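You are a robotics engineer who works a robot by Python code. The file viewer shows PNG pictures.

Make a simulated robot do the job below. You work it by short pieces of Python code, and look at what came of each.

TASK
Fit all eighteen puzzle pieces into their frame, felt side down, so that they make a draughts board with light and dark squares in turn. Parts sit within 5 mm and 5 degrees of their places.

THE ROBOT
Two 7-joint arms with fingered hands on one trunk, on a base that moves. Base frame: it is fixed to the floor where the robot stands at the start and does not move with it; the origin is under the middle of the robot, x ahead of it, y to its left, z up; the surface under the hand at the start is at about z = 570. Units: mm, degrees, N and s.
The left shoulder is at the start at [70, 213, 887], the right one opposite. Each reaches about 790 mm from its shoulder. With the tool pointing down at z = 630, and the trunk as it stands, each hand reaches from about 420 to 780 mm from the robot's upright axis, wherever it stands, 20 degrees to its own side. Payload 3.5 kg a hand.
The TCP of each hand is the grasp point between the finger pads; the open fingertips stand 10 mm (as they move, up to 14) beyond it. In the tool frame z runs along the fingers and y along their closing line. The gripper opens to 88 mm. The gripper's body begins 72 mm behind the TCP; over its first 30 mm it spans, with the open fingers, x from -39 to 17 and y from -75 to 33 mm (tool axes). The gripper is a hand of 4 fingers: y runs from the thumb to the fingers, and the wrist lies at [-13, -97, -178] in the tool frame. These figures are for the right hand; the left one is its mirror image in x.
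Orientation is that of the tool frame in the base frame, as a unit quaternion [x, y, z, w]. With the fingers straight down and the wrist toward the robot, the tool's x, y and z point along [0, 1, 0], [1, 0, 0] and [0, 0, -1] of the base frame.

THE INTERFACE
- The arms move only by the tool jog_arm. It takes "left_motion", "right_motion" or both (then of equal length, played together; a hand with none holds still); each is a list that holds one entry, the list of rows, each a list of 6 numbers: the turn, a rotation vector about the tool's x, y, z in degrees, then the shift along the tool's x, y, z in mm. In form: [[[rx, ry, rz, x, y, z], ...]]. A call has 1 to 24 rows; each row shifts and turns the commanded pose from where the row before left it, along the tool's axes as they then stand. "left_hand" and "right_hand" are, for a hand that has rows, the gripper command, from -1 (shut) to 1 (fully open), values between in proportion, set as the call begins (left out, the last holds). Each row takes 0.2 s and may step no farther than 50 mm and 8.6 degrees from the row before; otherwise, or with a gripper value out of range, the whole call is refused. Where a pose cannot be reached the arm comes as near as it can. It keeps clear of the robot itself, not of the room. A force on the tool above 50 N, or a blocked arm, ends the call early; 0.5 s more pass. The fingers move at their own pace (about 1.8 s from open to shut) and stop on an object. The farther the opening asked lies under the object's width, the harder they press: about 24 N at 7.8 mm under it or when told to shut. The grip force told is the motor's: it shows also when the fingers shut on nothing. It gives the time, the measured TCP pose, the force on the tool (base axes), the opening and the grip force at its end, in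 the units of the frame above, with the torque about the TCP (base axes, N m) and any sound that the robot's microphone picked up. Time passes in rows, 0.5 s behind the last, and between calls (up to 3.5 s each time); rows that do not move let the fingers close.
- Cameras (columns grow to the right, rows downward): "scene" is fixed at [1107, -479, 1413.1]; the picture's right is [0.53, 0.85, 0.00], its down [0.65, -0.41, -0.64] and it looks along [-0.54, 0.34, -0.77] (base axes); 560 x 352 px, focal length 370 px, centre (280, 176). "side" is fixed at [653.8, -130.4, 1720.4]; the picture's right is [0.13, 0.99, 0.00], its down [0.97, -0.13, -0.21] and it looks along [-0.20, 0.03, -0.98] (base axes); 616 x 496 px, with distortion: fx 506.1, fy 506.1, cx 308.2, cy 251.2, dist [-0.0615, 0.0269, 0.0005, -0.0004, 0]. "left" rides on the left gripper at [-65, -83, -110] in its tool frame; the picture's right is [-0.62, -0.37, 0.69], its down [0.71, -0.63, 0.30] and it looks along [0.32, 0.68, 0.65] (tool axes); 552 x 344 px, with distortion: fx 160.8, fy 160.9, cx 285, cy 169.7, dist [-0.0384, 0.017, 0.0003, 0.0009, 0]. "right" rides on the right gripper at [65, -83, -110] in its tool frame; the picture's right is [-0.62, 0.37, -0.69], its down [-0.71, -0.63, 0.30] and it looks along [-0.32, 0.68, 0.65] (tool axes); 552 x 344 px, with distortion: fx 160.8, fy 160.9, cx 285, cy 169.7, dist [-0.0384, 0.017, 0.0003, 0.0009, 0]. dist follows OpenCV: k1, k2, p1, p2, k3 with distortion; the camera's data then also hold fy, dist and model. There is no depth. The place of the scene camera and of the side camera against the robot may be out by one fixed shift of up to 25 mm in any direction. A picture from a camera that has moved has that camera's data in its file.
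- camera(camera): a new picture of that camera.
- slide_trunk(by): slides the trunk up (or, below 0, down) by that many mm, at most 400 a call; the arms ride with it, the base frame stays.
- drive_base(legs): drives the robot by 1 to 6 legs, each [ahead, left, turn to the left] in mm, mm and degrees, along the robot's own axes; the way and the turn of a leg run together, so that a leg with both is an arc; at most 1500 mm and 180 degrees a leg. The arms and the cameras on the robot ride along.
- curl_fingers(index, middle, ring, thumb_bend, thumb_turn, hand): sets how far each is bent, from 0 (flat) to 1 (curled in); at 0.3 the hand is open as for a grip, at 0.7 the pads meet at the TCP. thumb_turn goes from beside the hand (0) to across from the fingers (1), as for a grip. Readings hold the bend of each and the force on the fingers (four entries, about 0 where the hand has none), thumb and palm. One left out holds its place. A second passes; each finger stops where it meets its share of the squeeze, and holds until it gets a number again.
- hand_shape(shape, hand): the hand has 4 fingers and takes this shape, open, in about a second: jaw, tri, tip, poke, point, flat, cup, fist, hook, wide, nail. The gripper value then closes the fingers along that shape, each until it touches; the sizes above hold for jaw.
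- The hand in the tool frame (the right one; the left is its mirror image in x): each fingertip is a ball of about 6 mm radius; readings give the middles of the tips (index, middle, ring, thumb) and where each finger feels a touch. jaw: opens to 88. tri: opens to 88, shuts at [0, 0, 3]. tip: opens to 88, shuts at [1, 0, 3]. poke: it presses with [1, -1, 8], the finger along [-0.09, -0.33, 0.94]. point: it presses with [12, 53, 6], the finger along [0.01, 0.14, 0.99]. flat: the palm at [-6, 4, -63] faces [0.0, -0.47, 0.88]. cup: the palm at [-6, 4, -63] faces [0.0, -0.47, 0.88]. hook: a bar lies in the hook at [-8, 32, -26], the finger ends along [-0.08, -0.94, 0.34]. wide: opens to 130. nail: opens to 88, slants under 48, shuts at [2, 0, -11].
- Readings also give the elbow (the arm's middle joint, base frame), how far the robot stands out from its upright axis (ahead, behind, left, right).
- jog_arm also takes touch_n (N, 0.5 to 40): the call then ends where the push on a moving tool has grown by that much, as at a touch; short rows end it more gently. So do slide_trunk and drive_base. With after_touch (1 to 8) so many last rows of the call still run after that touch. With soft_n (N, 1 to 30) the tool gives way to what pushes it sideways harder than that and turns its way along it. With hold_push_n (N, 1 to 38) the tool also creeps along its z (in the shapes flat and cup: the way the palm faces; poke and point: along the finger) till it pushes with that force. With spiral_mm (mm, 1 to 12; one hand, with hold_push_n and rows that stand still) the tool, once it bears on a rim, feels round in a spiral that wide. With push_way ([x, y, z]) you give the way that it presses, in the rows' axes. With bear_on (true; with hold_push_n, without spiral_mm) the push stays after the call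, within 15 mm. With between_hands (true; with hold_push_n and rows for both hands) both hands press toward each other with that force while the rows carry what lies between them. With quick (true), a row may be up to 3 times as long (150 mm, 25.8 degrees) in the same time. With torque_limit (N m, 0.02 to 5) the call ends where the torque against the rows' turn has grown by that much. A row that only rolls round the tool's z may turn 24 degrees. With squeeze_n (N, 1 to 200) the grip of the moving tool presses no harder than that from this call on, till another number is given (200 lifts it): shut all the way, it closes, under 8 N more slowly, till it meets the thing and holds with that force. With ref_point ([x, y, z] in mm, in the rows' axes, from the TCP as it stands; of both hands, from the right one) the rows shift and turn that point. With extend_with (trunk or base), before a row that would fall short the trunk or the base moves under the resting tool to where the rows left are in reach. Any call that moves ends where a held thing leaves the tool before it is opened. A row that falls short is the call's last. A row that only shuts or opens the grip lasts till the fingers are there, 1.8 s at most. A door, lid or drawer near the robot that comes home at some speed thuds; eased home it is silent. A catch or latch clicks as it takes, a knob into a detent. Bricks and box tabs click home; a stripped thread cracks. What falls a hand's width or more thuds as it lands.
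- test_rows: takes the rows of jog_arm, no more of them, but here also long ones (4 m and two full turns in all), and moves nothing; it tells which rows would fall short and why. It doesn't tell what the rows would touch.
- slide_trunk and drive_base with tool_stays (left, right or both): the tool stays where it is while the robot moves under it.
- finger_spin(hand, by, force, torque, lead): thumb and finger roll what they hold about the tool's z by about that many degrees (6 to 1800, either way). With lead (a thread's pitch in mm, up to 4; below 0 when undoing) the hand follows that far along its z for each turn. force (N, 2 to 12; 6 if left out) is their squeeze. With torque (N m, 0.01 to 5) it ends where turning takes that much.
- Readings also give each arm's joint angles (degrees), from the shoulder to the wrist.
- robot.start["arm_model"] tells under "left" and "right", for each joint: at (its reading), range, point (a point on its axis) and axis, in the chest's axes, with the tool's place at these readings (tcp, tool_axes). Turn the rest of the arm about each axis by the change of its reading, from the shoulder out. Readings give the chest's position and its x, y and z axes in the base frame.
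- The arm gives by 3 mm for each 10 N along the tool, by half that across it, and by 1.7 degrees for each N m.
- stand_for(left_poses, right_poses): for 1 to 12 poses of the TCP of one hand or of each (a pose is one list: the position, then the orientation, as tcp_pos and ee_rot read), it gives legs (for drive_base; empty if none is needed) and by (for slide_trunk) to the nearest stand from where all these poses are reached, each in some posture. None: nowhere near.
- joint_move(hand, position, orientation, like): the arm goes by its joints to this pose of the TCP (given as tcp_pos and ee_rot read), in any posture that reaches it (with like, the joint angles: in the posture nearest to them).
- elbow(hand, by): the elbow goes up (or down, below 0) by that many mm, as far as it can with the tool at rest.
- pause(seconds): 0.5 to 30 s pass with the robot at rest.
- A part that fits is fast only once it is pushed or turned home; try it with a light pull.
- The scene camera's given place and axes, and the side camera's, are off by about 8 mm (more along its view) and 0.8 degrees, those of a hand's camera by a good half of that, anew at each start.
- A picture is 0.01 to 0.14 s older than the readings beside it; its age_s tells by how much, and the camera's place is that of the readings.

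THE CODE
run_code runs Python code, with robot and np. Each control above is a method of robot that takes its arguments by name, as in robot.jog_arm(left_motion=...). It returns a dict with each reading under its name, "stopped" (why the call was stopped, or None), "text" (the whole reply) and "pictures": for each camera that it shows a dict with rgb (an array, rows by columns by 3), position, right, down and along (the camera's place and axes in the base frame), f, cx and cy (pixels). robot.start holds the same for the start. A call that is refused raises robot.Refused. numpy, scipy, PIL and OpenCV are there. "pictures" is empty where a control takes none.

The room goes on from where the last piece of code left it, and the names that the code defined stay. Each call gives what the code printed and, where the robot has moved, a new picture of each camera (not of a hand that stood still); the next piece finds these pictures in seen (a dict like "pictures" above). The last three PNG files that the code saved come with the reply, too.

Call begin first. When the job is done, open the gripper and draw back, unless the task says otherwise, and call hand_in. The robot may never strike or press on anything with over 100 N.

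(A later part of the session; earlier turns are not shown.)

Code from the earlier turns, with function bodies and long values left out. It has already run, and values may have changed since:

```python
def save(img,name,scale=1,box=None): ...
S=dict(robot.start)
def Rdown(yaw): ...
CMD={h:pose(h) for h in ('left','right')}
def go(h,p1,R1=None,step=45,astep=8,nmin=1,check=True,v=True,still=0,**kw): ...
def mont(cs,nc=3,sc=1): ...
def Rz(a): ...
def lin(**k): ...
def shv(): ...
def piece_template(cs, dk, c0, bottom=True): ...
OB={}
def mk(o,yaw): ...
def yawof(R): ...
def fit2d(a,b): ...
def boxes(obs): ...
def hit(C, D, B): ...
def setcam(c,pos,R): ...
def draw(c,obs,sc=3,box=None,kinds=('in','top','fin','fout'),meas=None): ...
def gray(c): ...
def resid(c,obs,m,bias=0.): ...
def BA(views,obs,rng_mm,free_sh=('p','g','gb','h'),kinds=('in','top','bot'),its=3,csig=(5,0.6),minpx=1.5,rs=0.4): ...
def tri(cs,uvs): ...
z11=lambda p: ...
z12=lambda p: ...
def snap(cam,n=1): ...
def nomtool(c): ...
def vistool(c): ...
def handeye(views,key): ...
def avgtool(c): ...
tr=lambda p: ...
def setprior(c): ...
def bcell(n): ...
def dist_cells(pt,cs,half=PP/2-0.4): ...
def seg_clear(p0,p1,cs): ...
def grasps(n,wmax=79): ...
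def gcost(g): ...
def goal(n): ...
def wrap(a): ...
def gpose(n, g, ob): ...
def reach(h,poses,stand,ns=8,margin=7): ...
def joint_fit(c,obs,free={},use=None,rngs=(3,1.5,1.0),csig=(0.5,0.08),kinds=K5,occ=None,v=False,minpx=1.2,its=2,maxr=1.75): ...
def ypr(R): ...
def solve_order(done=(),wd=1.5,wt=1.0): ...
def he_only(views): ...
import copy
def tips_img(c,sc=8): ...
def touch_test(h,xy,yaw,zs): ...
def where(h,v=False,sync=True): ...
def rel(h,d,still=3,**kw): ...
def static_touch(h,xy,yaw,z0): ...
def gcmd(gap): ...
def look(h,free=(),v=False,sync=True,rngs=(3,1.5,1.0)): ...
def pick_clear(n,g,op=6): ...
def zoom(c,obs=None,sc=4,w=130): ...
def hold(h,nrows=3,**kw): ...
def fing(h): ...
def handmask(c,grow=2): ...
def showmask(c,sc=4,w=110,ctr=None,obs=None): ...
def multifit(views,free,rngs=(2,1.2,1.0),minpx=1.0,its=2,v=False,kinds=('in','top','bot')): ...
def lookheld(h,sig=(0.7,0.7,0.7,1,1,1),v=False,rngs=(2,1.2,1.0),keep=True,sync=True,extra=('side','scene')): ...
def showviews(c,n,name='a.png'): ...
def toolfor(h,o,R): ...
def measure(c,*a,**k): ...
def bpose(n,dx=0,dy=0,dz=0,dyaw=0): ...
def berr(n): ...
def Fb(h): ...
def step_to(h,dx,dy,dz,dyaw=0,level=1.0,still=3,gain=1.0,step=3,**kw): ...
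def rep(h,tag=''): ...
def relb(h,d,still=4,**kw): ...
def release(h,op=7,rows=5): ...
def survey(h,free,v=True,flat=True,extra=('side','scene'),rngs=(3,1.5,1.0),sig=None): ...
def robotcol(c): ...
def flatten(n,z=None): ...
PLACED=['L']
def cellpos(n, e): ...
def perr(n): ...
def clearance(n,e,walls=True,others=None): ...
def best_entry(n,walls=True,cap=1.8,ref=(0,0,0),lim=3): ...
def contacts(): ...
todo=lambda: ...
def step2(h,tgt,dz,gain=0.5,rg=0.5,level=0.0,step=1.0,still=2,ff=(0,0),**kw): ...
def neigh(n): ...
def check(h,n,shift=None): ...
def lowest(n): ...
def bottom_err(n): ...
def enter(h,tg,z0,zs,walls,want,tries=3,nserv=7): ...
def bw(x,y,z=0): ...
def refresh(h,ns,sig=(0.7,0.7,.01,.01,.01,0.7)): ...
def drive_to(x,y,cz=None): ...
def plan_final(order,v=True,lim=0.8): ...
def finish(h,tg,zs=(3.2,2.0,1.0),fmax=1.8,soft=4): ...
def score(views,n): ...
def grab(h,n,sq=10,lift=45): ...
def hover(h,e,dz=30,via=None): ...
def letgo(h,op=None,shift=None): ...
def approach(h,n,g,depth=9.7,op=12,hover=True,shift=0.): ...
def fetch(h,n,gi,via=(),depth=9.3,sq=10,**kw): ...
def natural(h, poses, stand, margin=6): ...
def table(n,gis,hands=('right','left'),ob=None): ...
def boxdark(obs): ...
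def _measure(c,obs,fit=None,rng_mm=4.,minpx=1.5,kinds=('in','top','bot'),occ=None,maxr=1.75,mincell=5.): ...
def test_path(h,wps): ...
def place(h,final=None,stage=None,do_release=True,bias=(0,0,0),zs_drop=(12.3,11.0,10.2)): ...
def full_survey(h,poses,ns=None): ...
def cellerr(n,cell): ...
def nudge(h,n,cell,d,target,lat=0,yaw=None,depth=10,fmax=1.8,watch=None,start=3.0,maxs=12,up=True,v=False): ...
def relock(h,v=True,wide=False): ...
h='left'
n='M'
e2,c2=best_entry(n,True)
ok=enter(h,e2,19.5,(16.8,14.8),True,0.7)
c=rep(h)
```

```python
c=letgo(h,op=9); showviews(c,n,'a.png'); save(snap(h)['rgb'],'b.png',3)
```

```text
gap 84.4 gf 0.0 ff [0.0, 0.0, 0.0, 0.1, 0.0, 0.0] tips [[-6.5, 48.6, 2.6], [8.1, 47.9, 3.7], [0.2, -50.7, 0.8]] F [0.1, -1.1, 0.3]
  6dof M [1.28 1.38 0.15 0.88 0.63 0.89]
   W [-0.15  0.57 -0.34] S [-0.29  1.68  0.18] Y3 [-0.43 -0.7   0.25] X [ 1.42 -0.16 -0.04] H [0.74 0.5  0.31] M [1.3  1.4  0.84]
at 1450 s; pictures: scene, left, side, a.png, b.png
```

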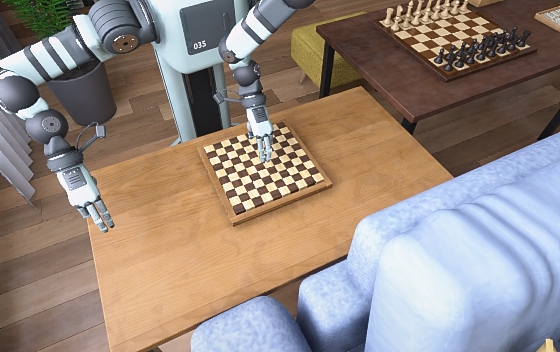

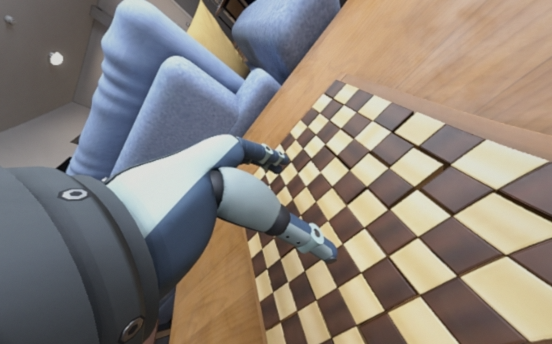

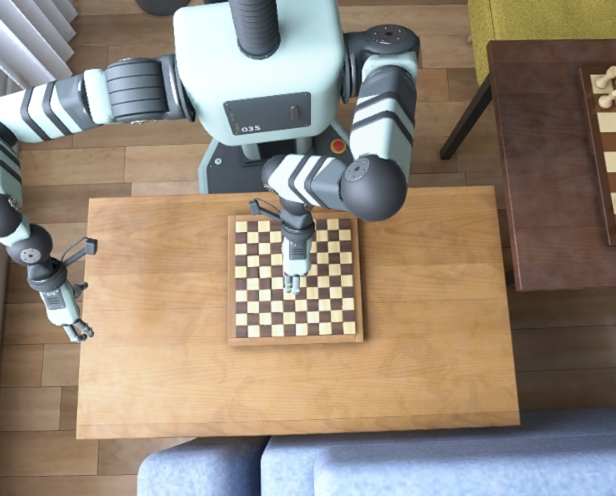

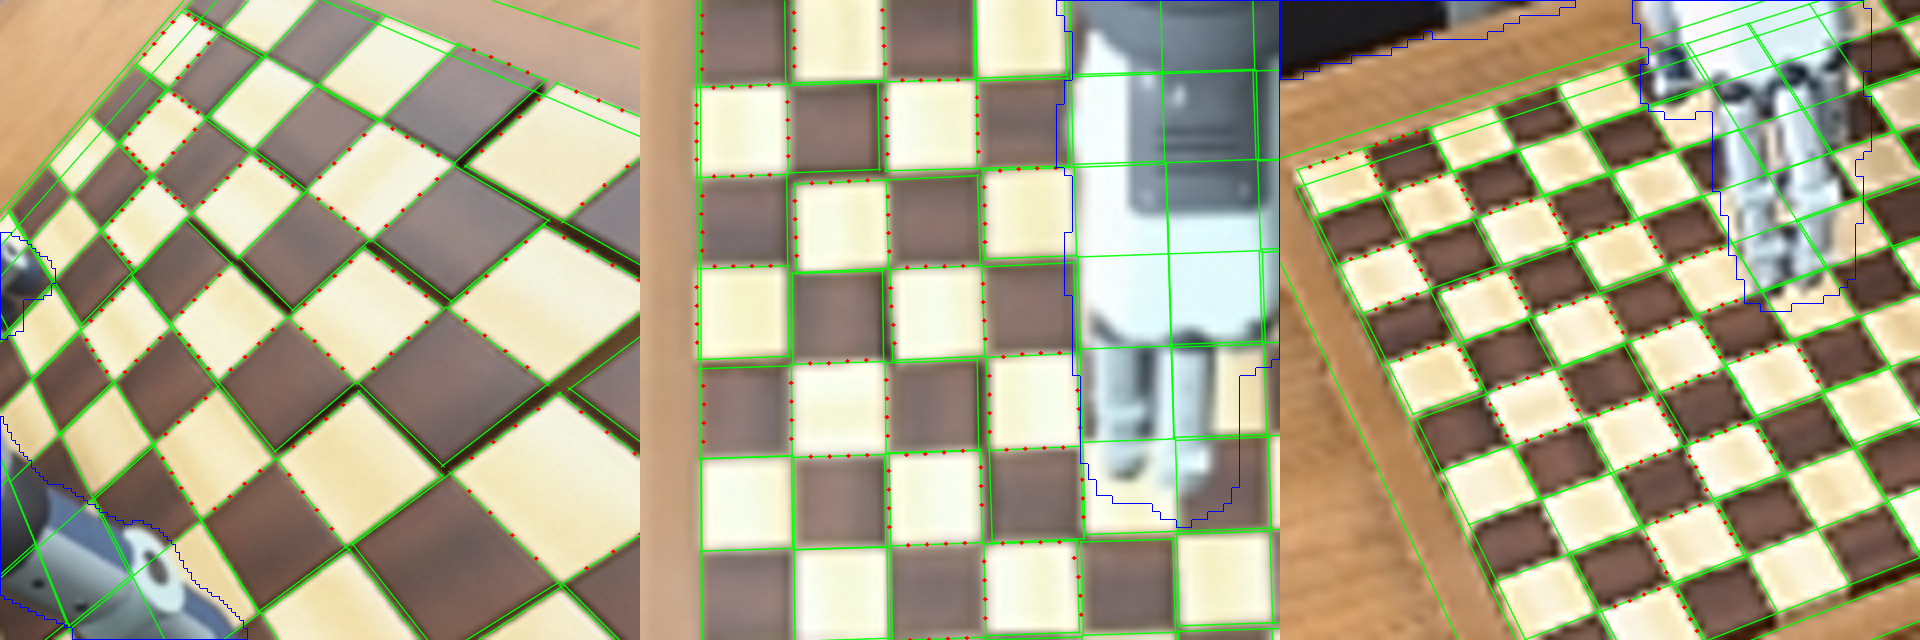

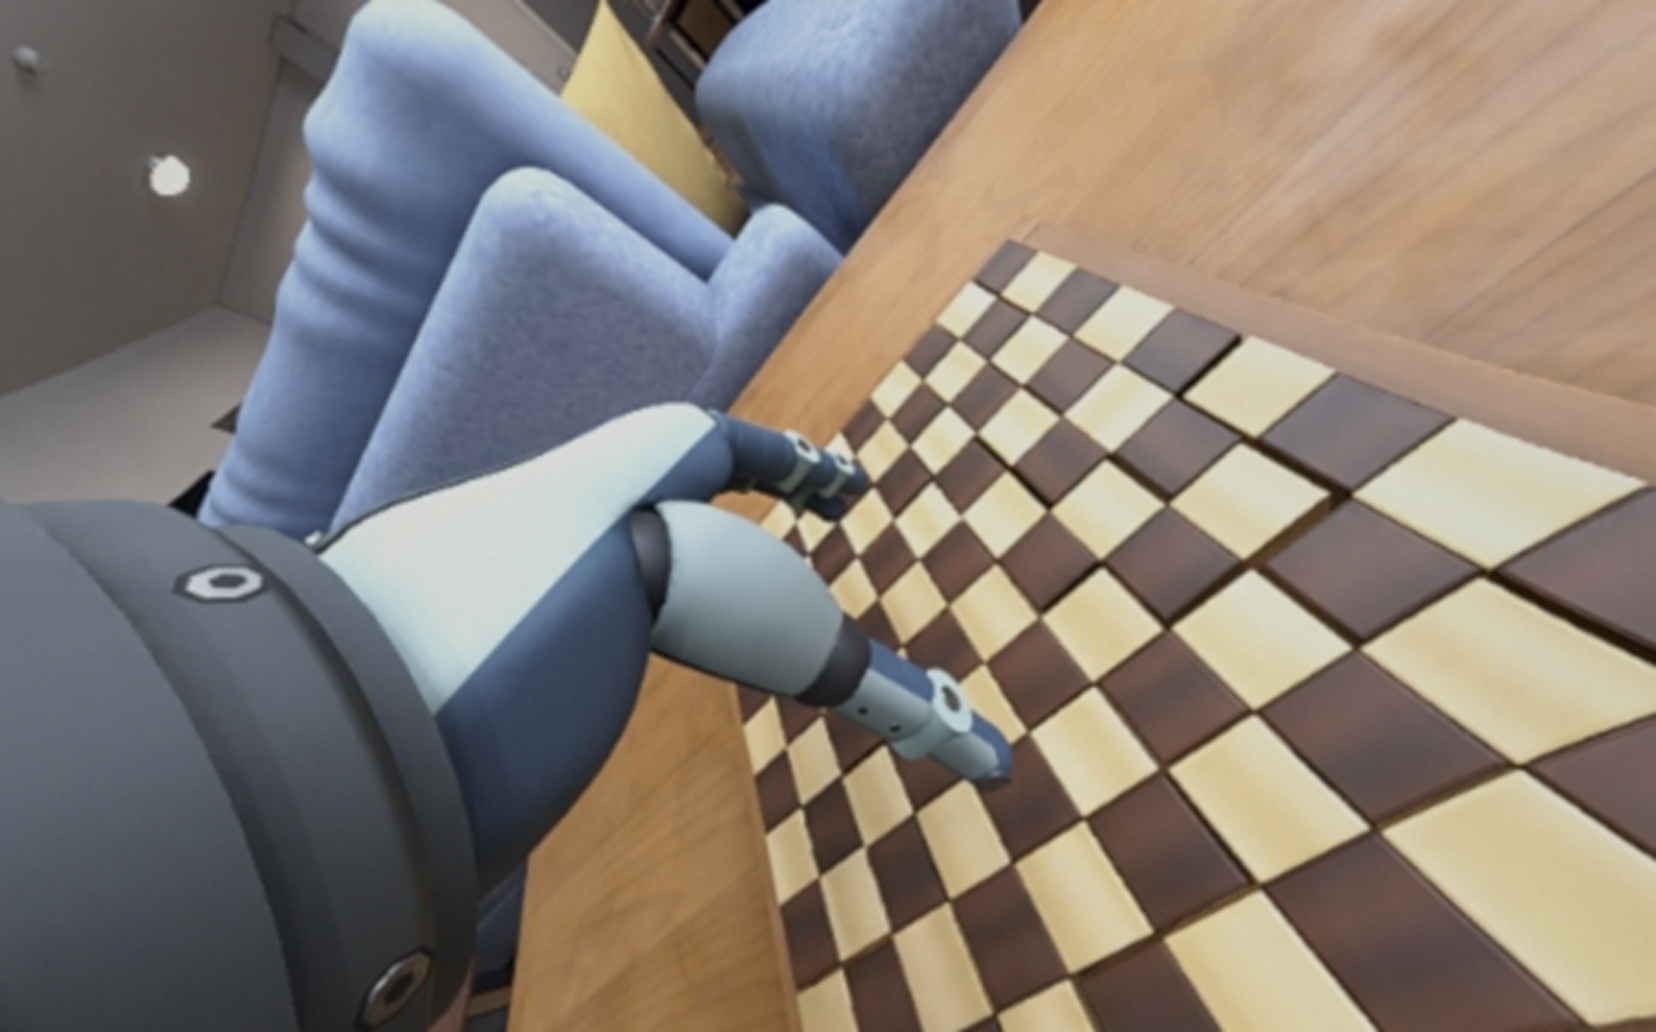

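```python
rel(h,[0,0,15],still=0)
vs=full_survey(h,[([500,-180,665],-6),([560,-120,665],-6),([500,-60,665],-6),([480,-40,665],-50),([440,-120,665],-90),([540,-130,665],-90),([540,-200,665],-90),([520,-80,665],-90)])
keep=copy.deepcopy(OB)
multifit(vs,{k:(1,1,1.5,2,2,1) for k in PLACED},rngs=(1.5,1.0,1.0))
for k in PLACED: print(k,berr(k))
print(OB['frame']['o'],ypr(OB['frame']['R']),len(PLACED))
ims=[v_['rgb'] for v_ in vs[:8] if v_['rgb'].shape==vs[0]['rgb'].shape]
from PIL import Image
Image.fromarray(np.vstack([np.hstack(ims[0:2]),np.hstack(ims[2:4]),np.hstack(ims[4:6])]).astype('uint8')).resize((1656,1548),Image.LANCZOS).save('a.png')
```

```text
L [ 0.37  0.39 -0.05] V [-0.28  0.07  0.09] Z2 [ 0.38  0.67 -0.11] Z1 [0.9  0.25 0.25] Q [ 1.03  0.71 -0.17] R [ 0.33  1.14 -0.1 ] T [ 0.09  0.97 -0.13] Y1 [-0.06  0.17  0.6 ] K [-0.36  0.91  0.03] W [-0.    0.4  -0.17] S [-0.32  1.66  0.07] F [-0.41  0.96 -0.02] A [0.95 0.84 0.06] Y3 [-0.39 -0.83  0.32] X [ 1.33 -0.41 -0.11] Y2 [ 0.49  0.25 -0.  ] H [0.73 0.6  0.28] M [1.26 1.34 0.93]
L [ 0.33  0.37  0.12  0.01  0.18 -0.05]
V [-0.3   0.07  0.06 -0.2   0.16  0.01]
Z2 [ 0.38  0.66 -0.03  0.1  -0.24 -0.13]
Z1 [ 0.92  0.27 -0.03 -0.14  0.61  0.27]
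Q [ 1.04  0.72 -0.13  0.29  0.17 -0.15]
R [ 0.28  1.11 -0.1   0.33 -0.75 -0.08]
T [ 0.06  0.86 -0.23  0.82  0.45 -0.21]
Y1 [-0.02  0.06 -0.02  0.45  0.71  0.36]
K [-0.35  0.85 -0.03  0.22  0.6   0.01]
W [ 0.14  0.46  0.26  1.1   0.88 -0.2 ]
S [-0.32  1.55  0.32  1.87  0.44  0.13]
F [-0.43  0.87  0.02  0.66 -0.26  0.04]
A [ 0.98  0.85 -0.01 -0.31  0.32  0.01]
Y3 [-0.37 -0.72  0.31  1.19 -0.25  0.27]
X [ 1.33 -0.39  0.14  2.24  1.78 -0.15]
Y2 [ 0.47  0.26 -0.01 -0.45 -0.16  0.05]
H [ 0.75  0.58 -0.13 -0.22 -0.26  0.3 ]
M [1.32 1.36 0.17 1.87 2.05 0.94]
[ 467.93 -141.19  599.37] [-5.64  0.   -0.  ] 18
at 1472 s; pictures: scene, left, side, a.png
```

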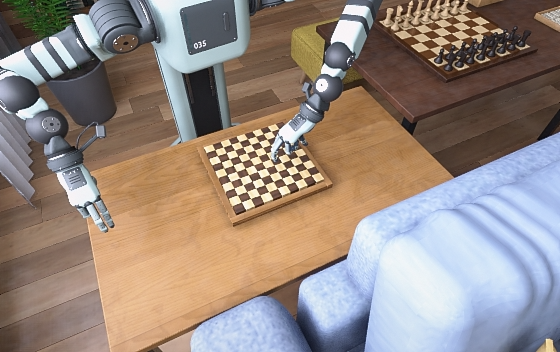

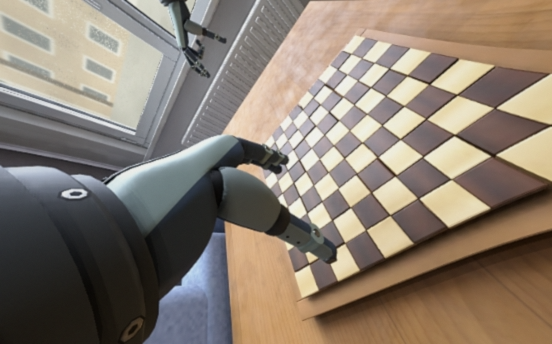

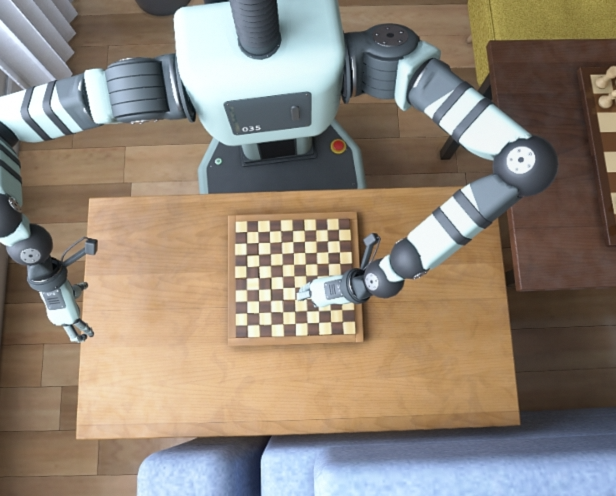

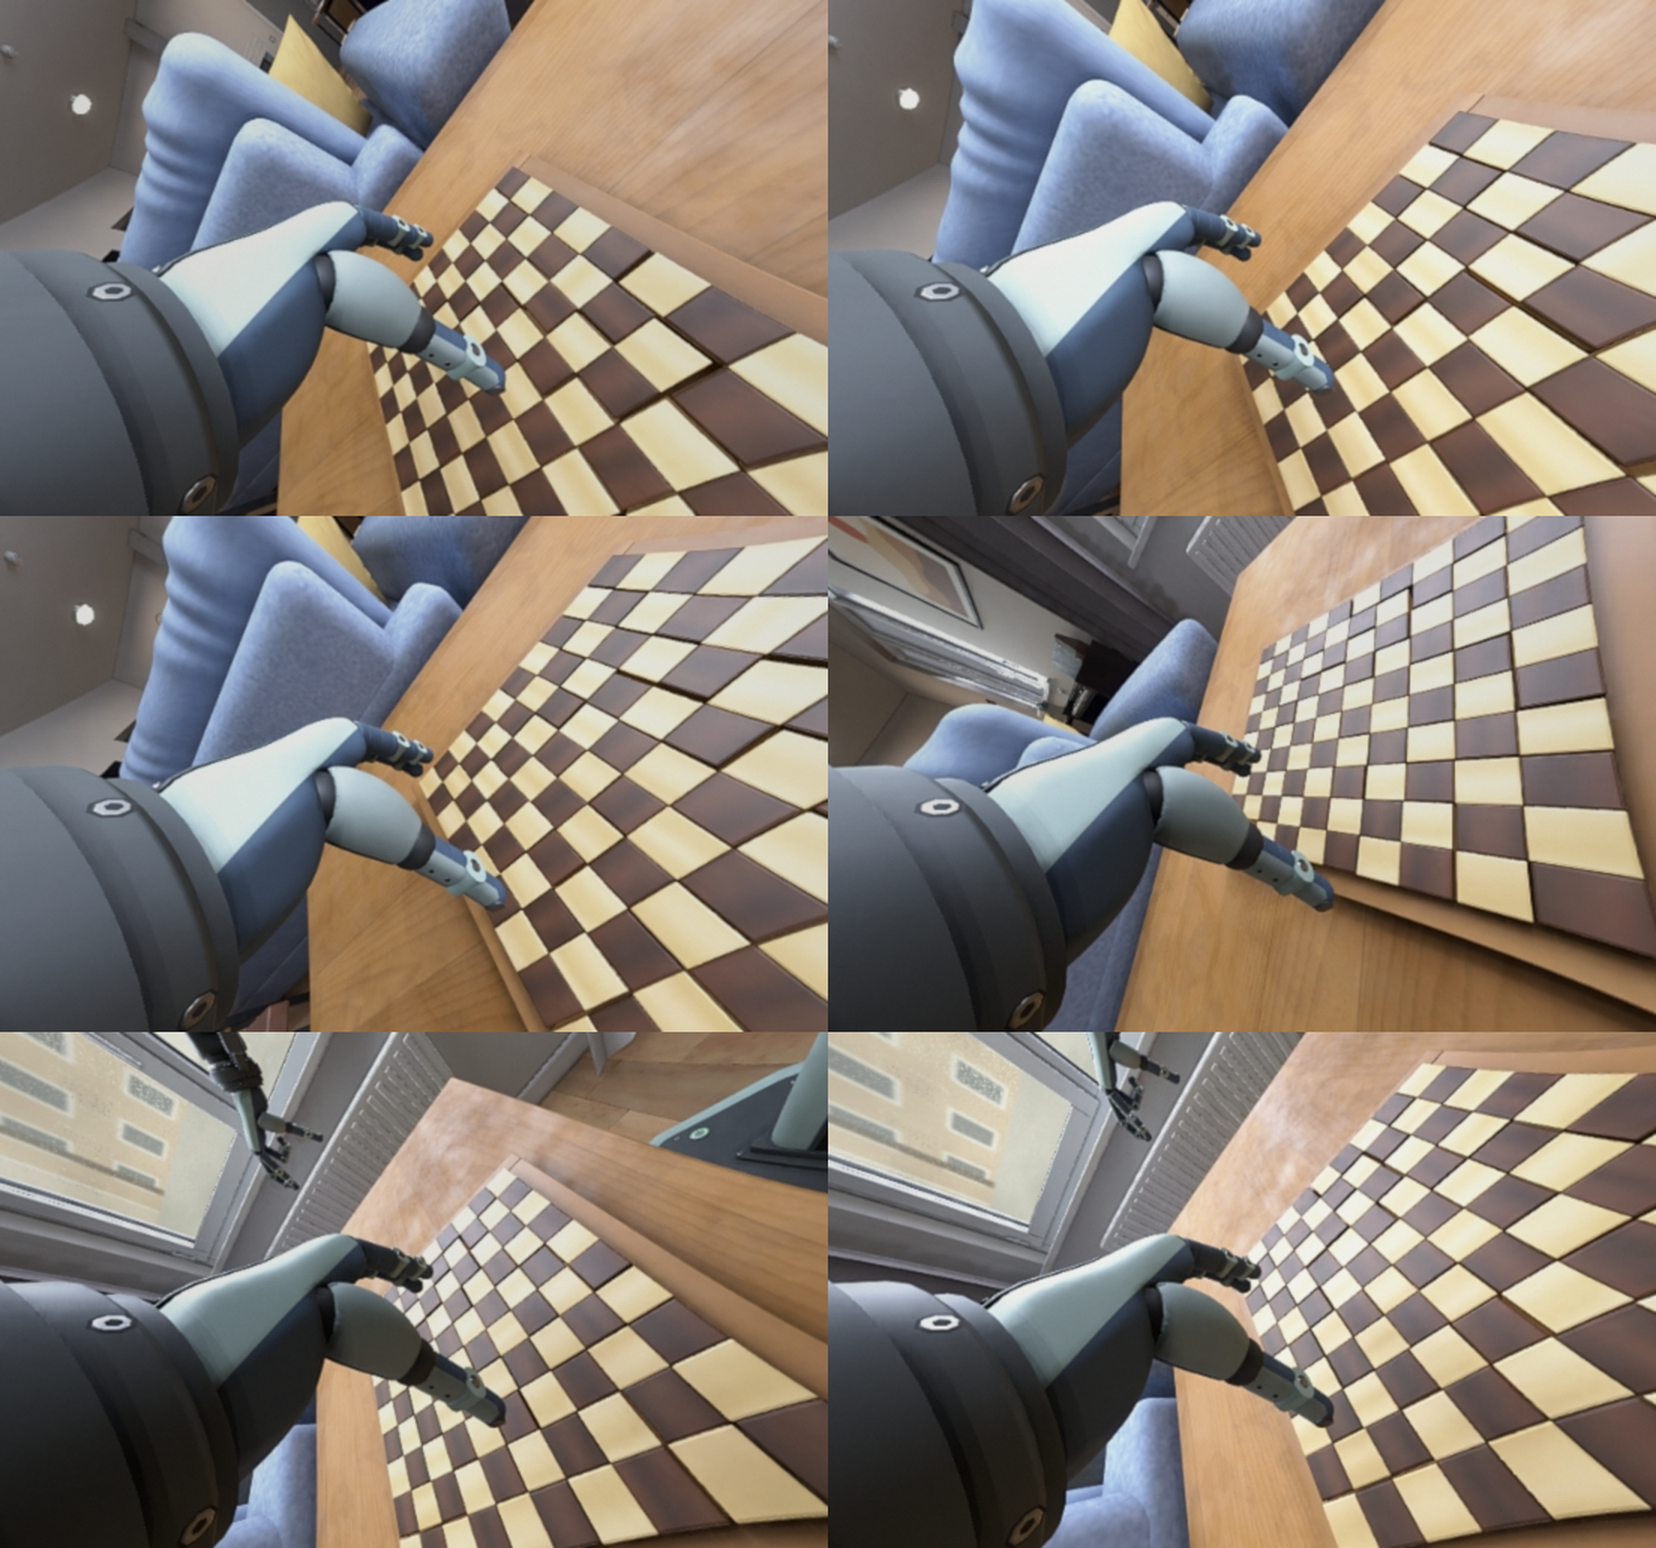

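```python
OB.clear(); OB.update(keep)
go(h,[530,-20,720],Rdown(-60),v=False)
go(h,[520,200,760],Rdown(0),v=False,still=1)
hold('left',8,left_hand=1.0); hold('right',8,right_hand=1.0)
print(S['left_tcp_pos'] if 'left_tcp_pos' in S else '',S['right_tcp_pos'] if 'right_tcp_pos' in S else '')
cs=snap('side',3); img=np.asarray(cs['rgb']).astype('uint8')
save(img,'a.png',7,(215,200,380,360))
save(np.asarray(snap('scene',3)['rgb']).astype('uint8'),'b.png',7,(185,110,345,235))
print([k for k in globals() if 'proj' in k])
```

```text
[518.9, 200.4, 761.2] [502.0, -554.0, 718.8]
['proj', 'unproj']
at 1482 s; pictures: scene, left, side, a.png, b.png
```

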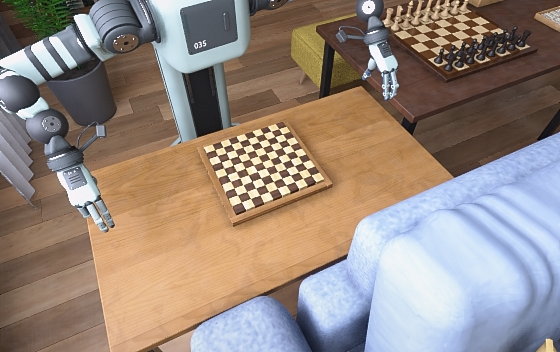

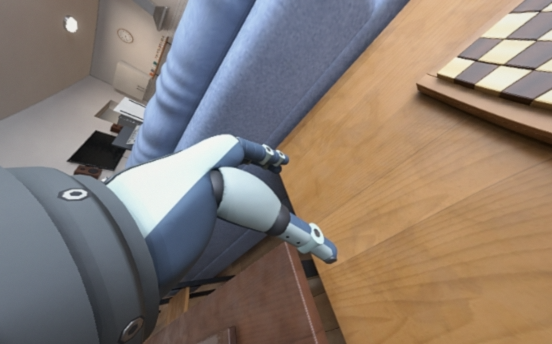

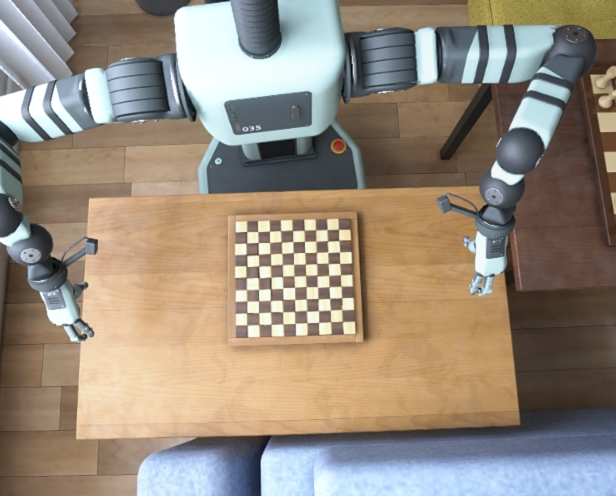

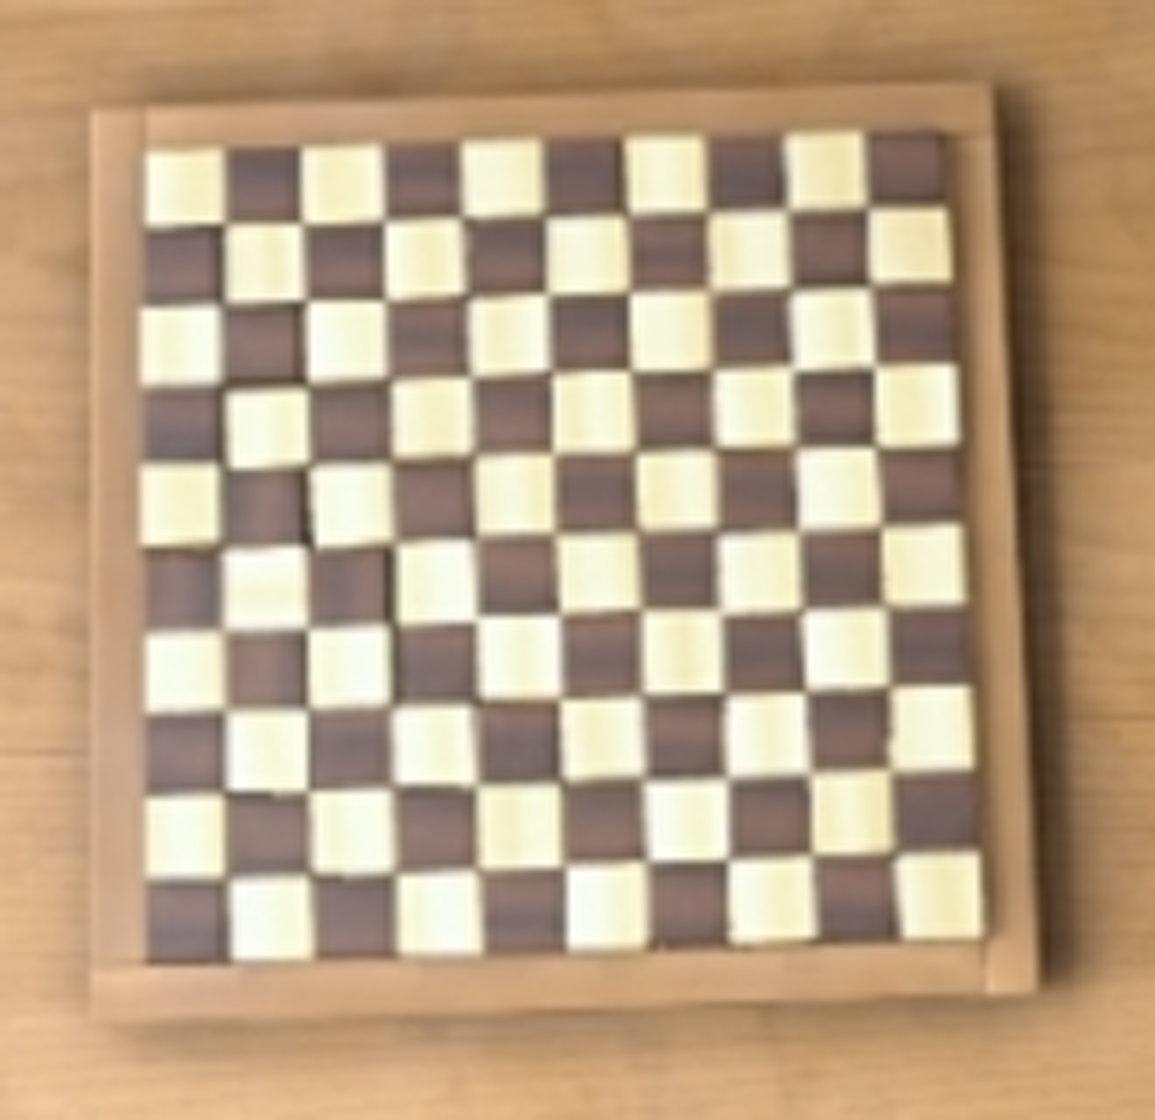

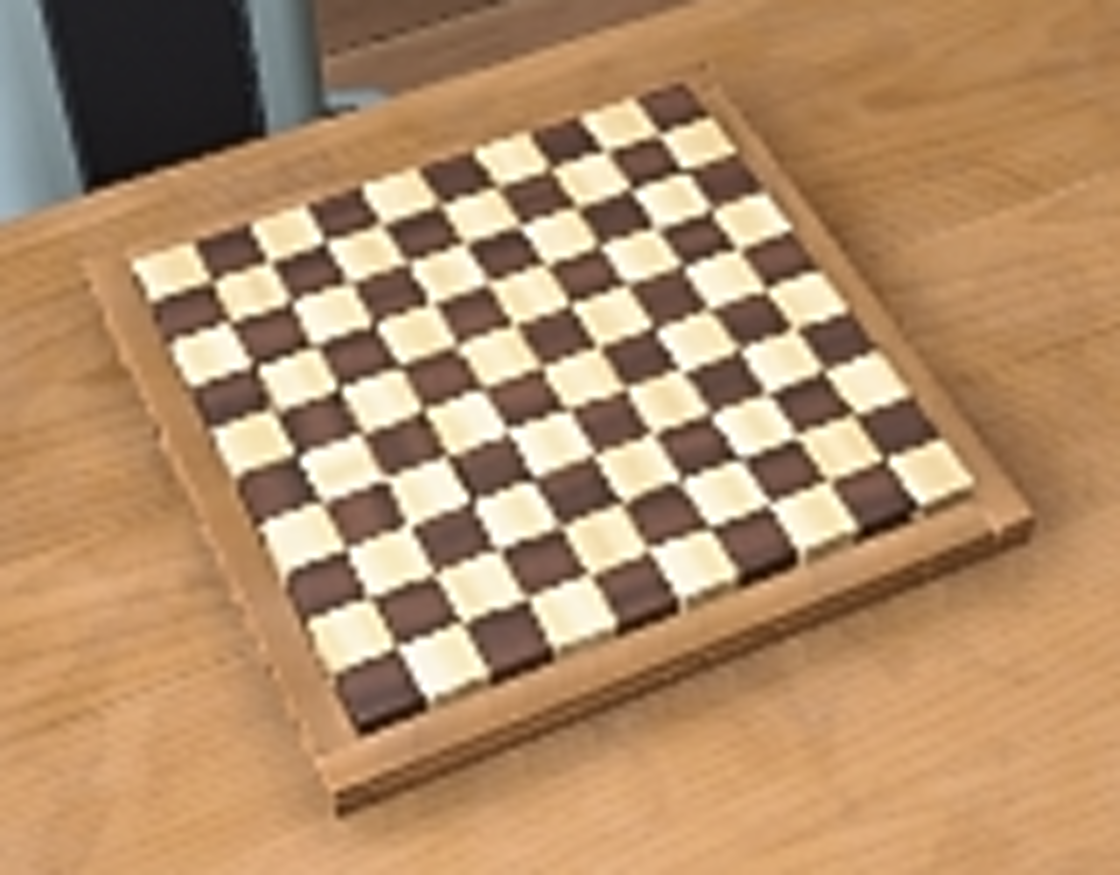

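Request:
hand_in()

```text
Handed in.
```

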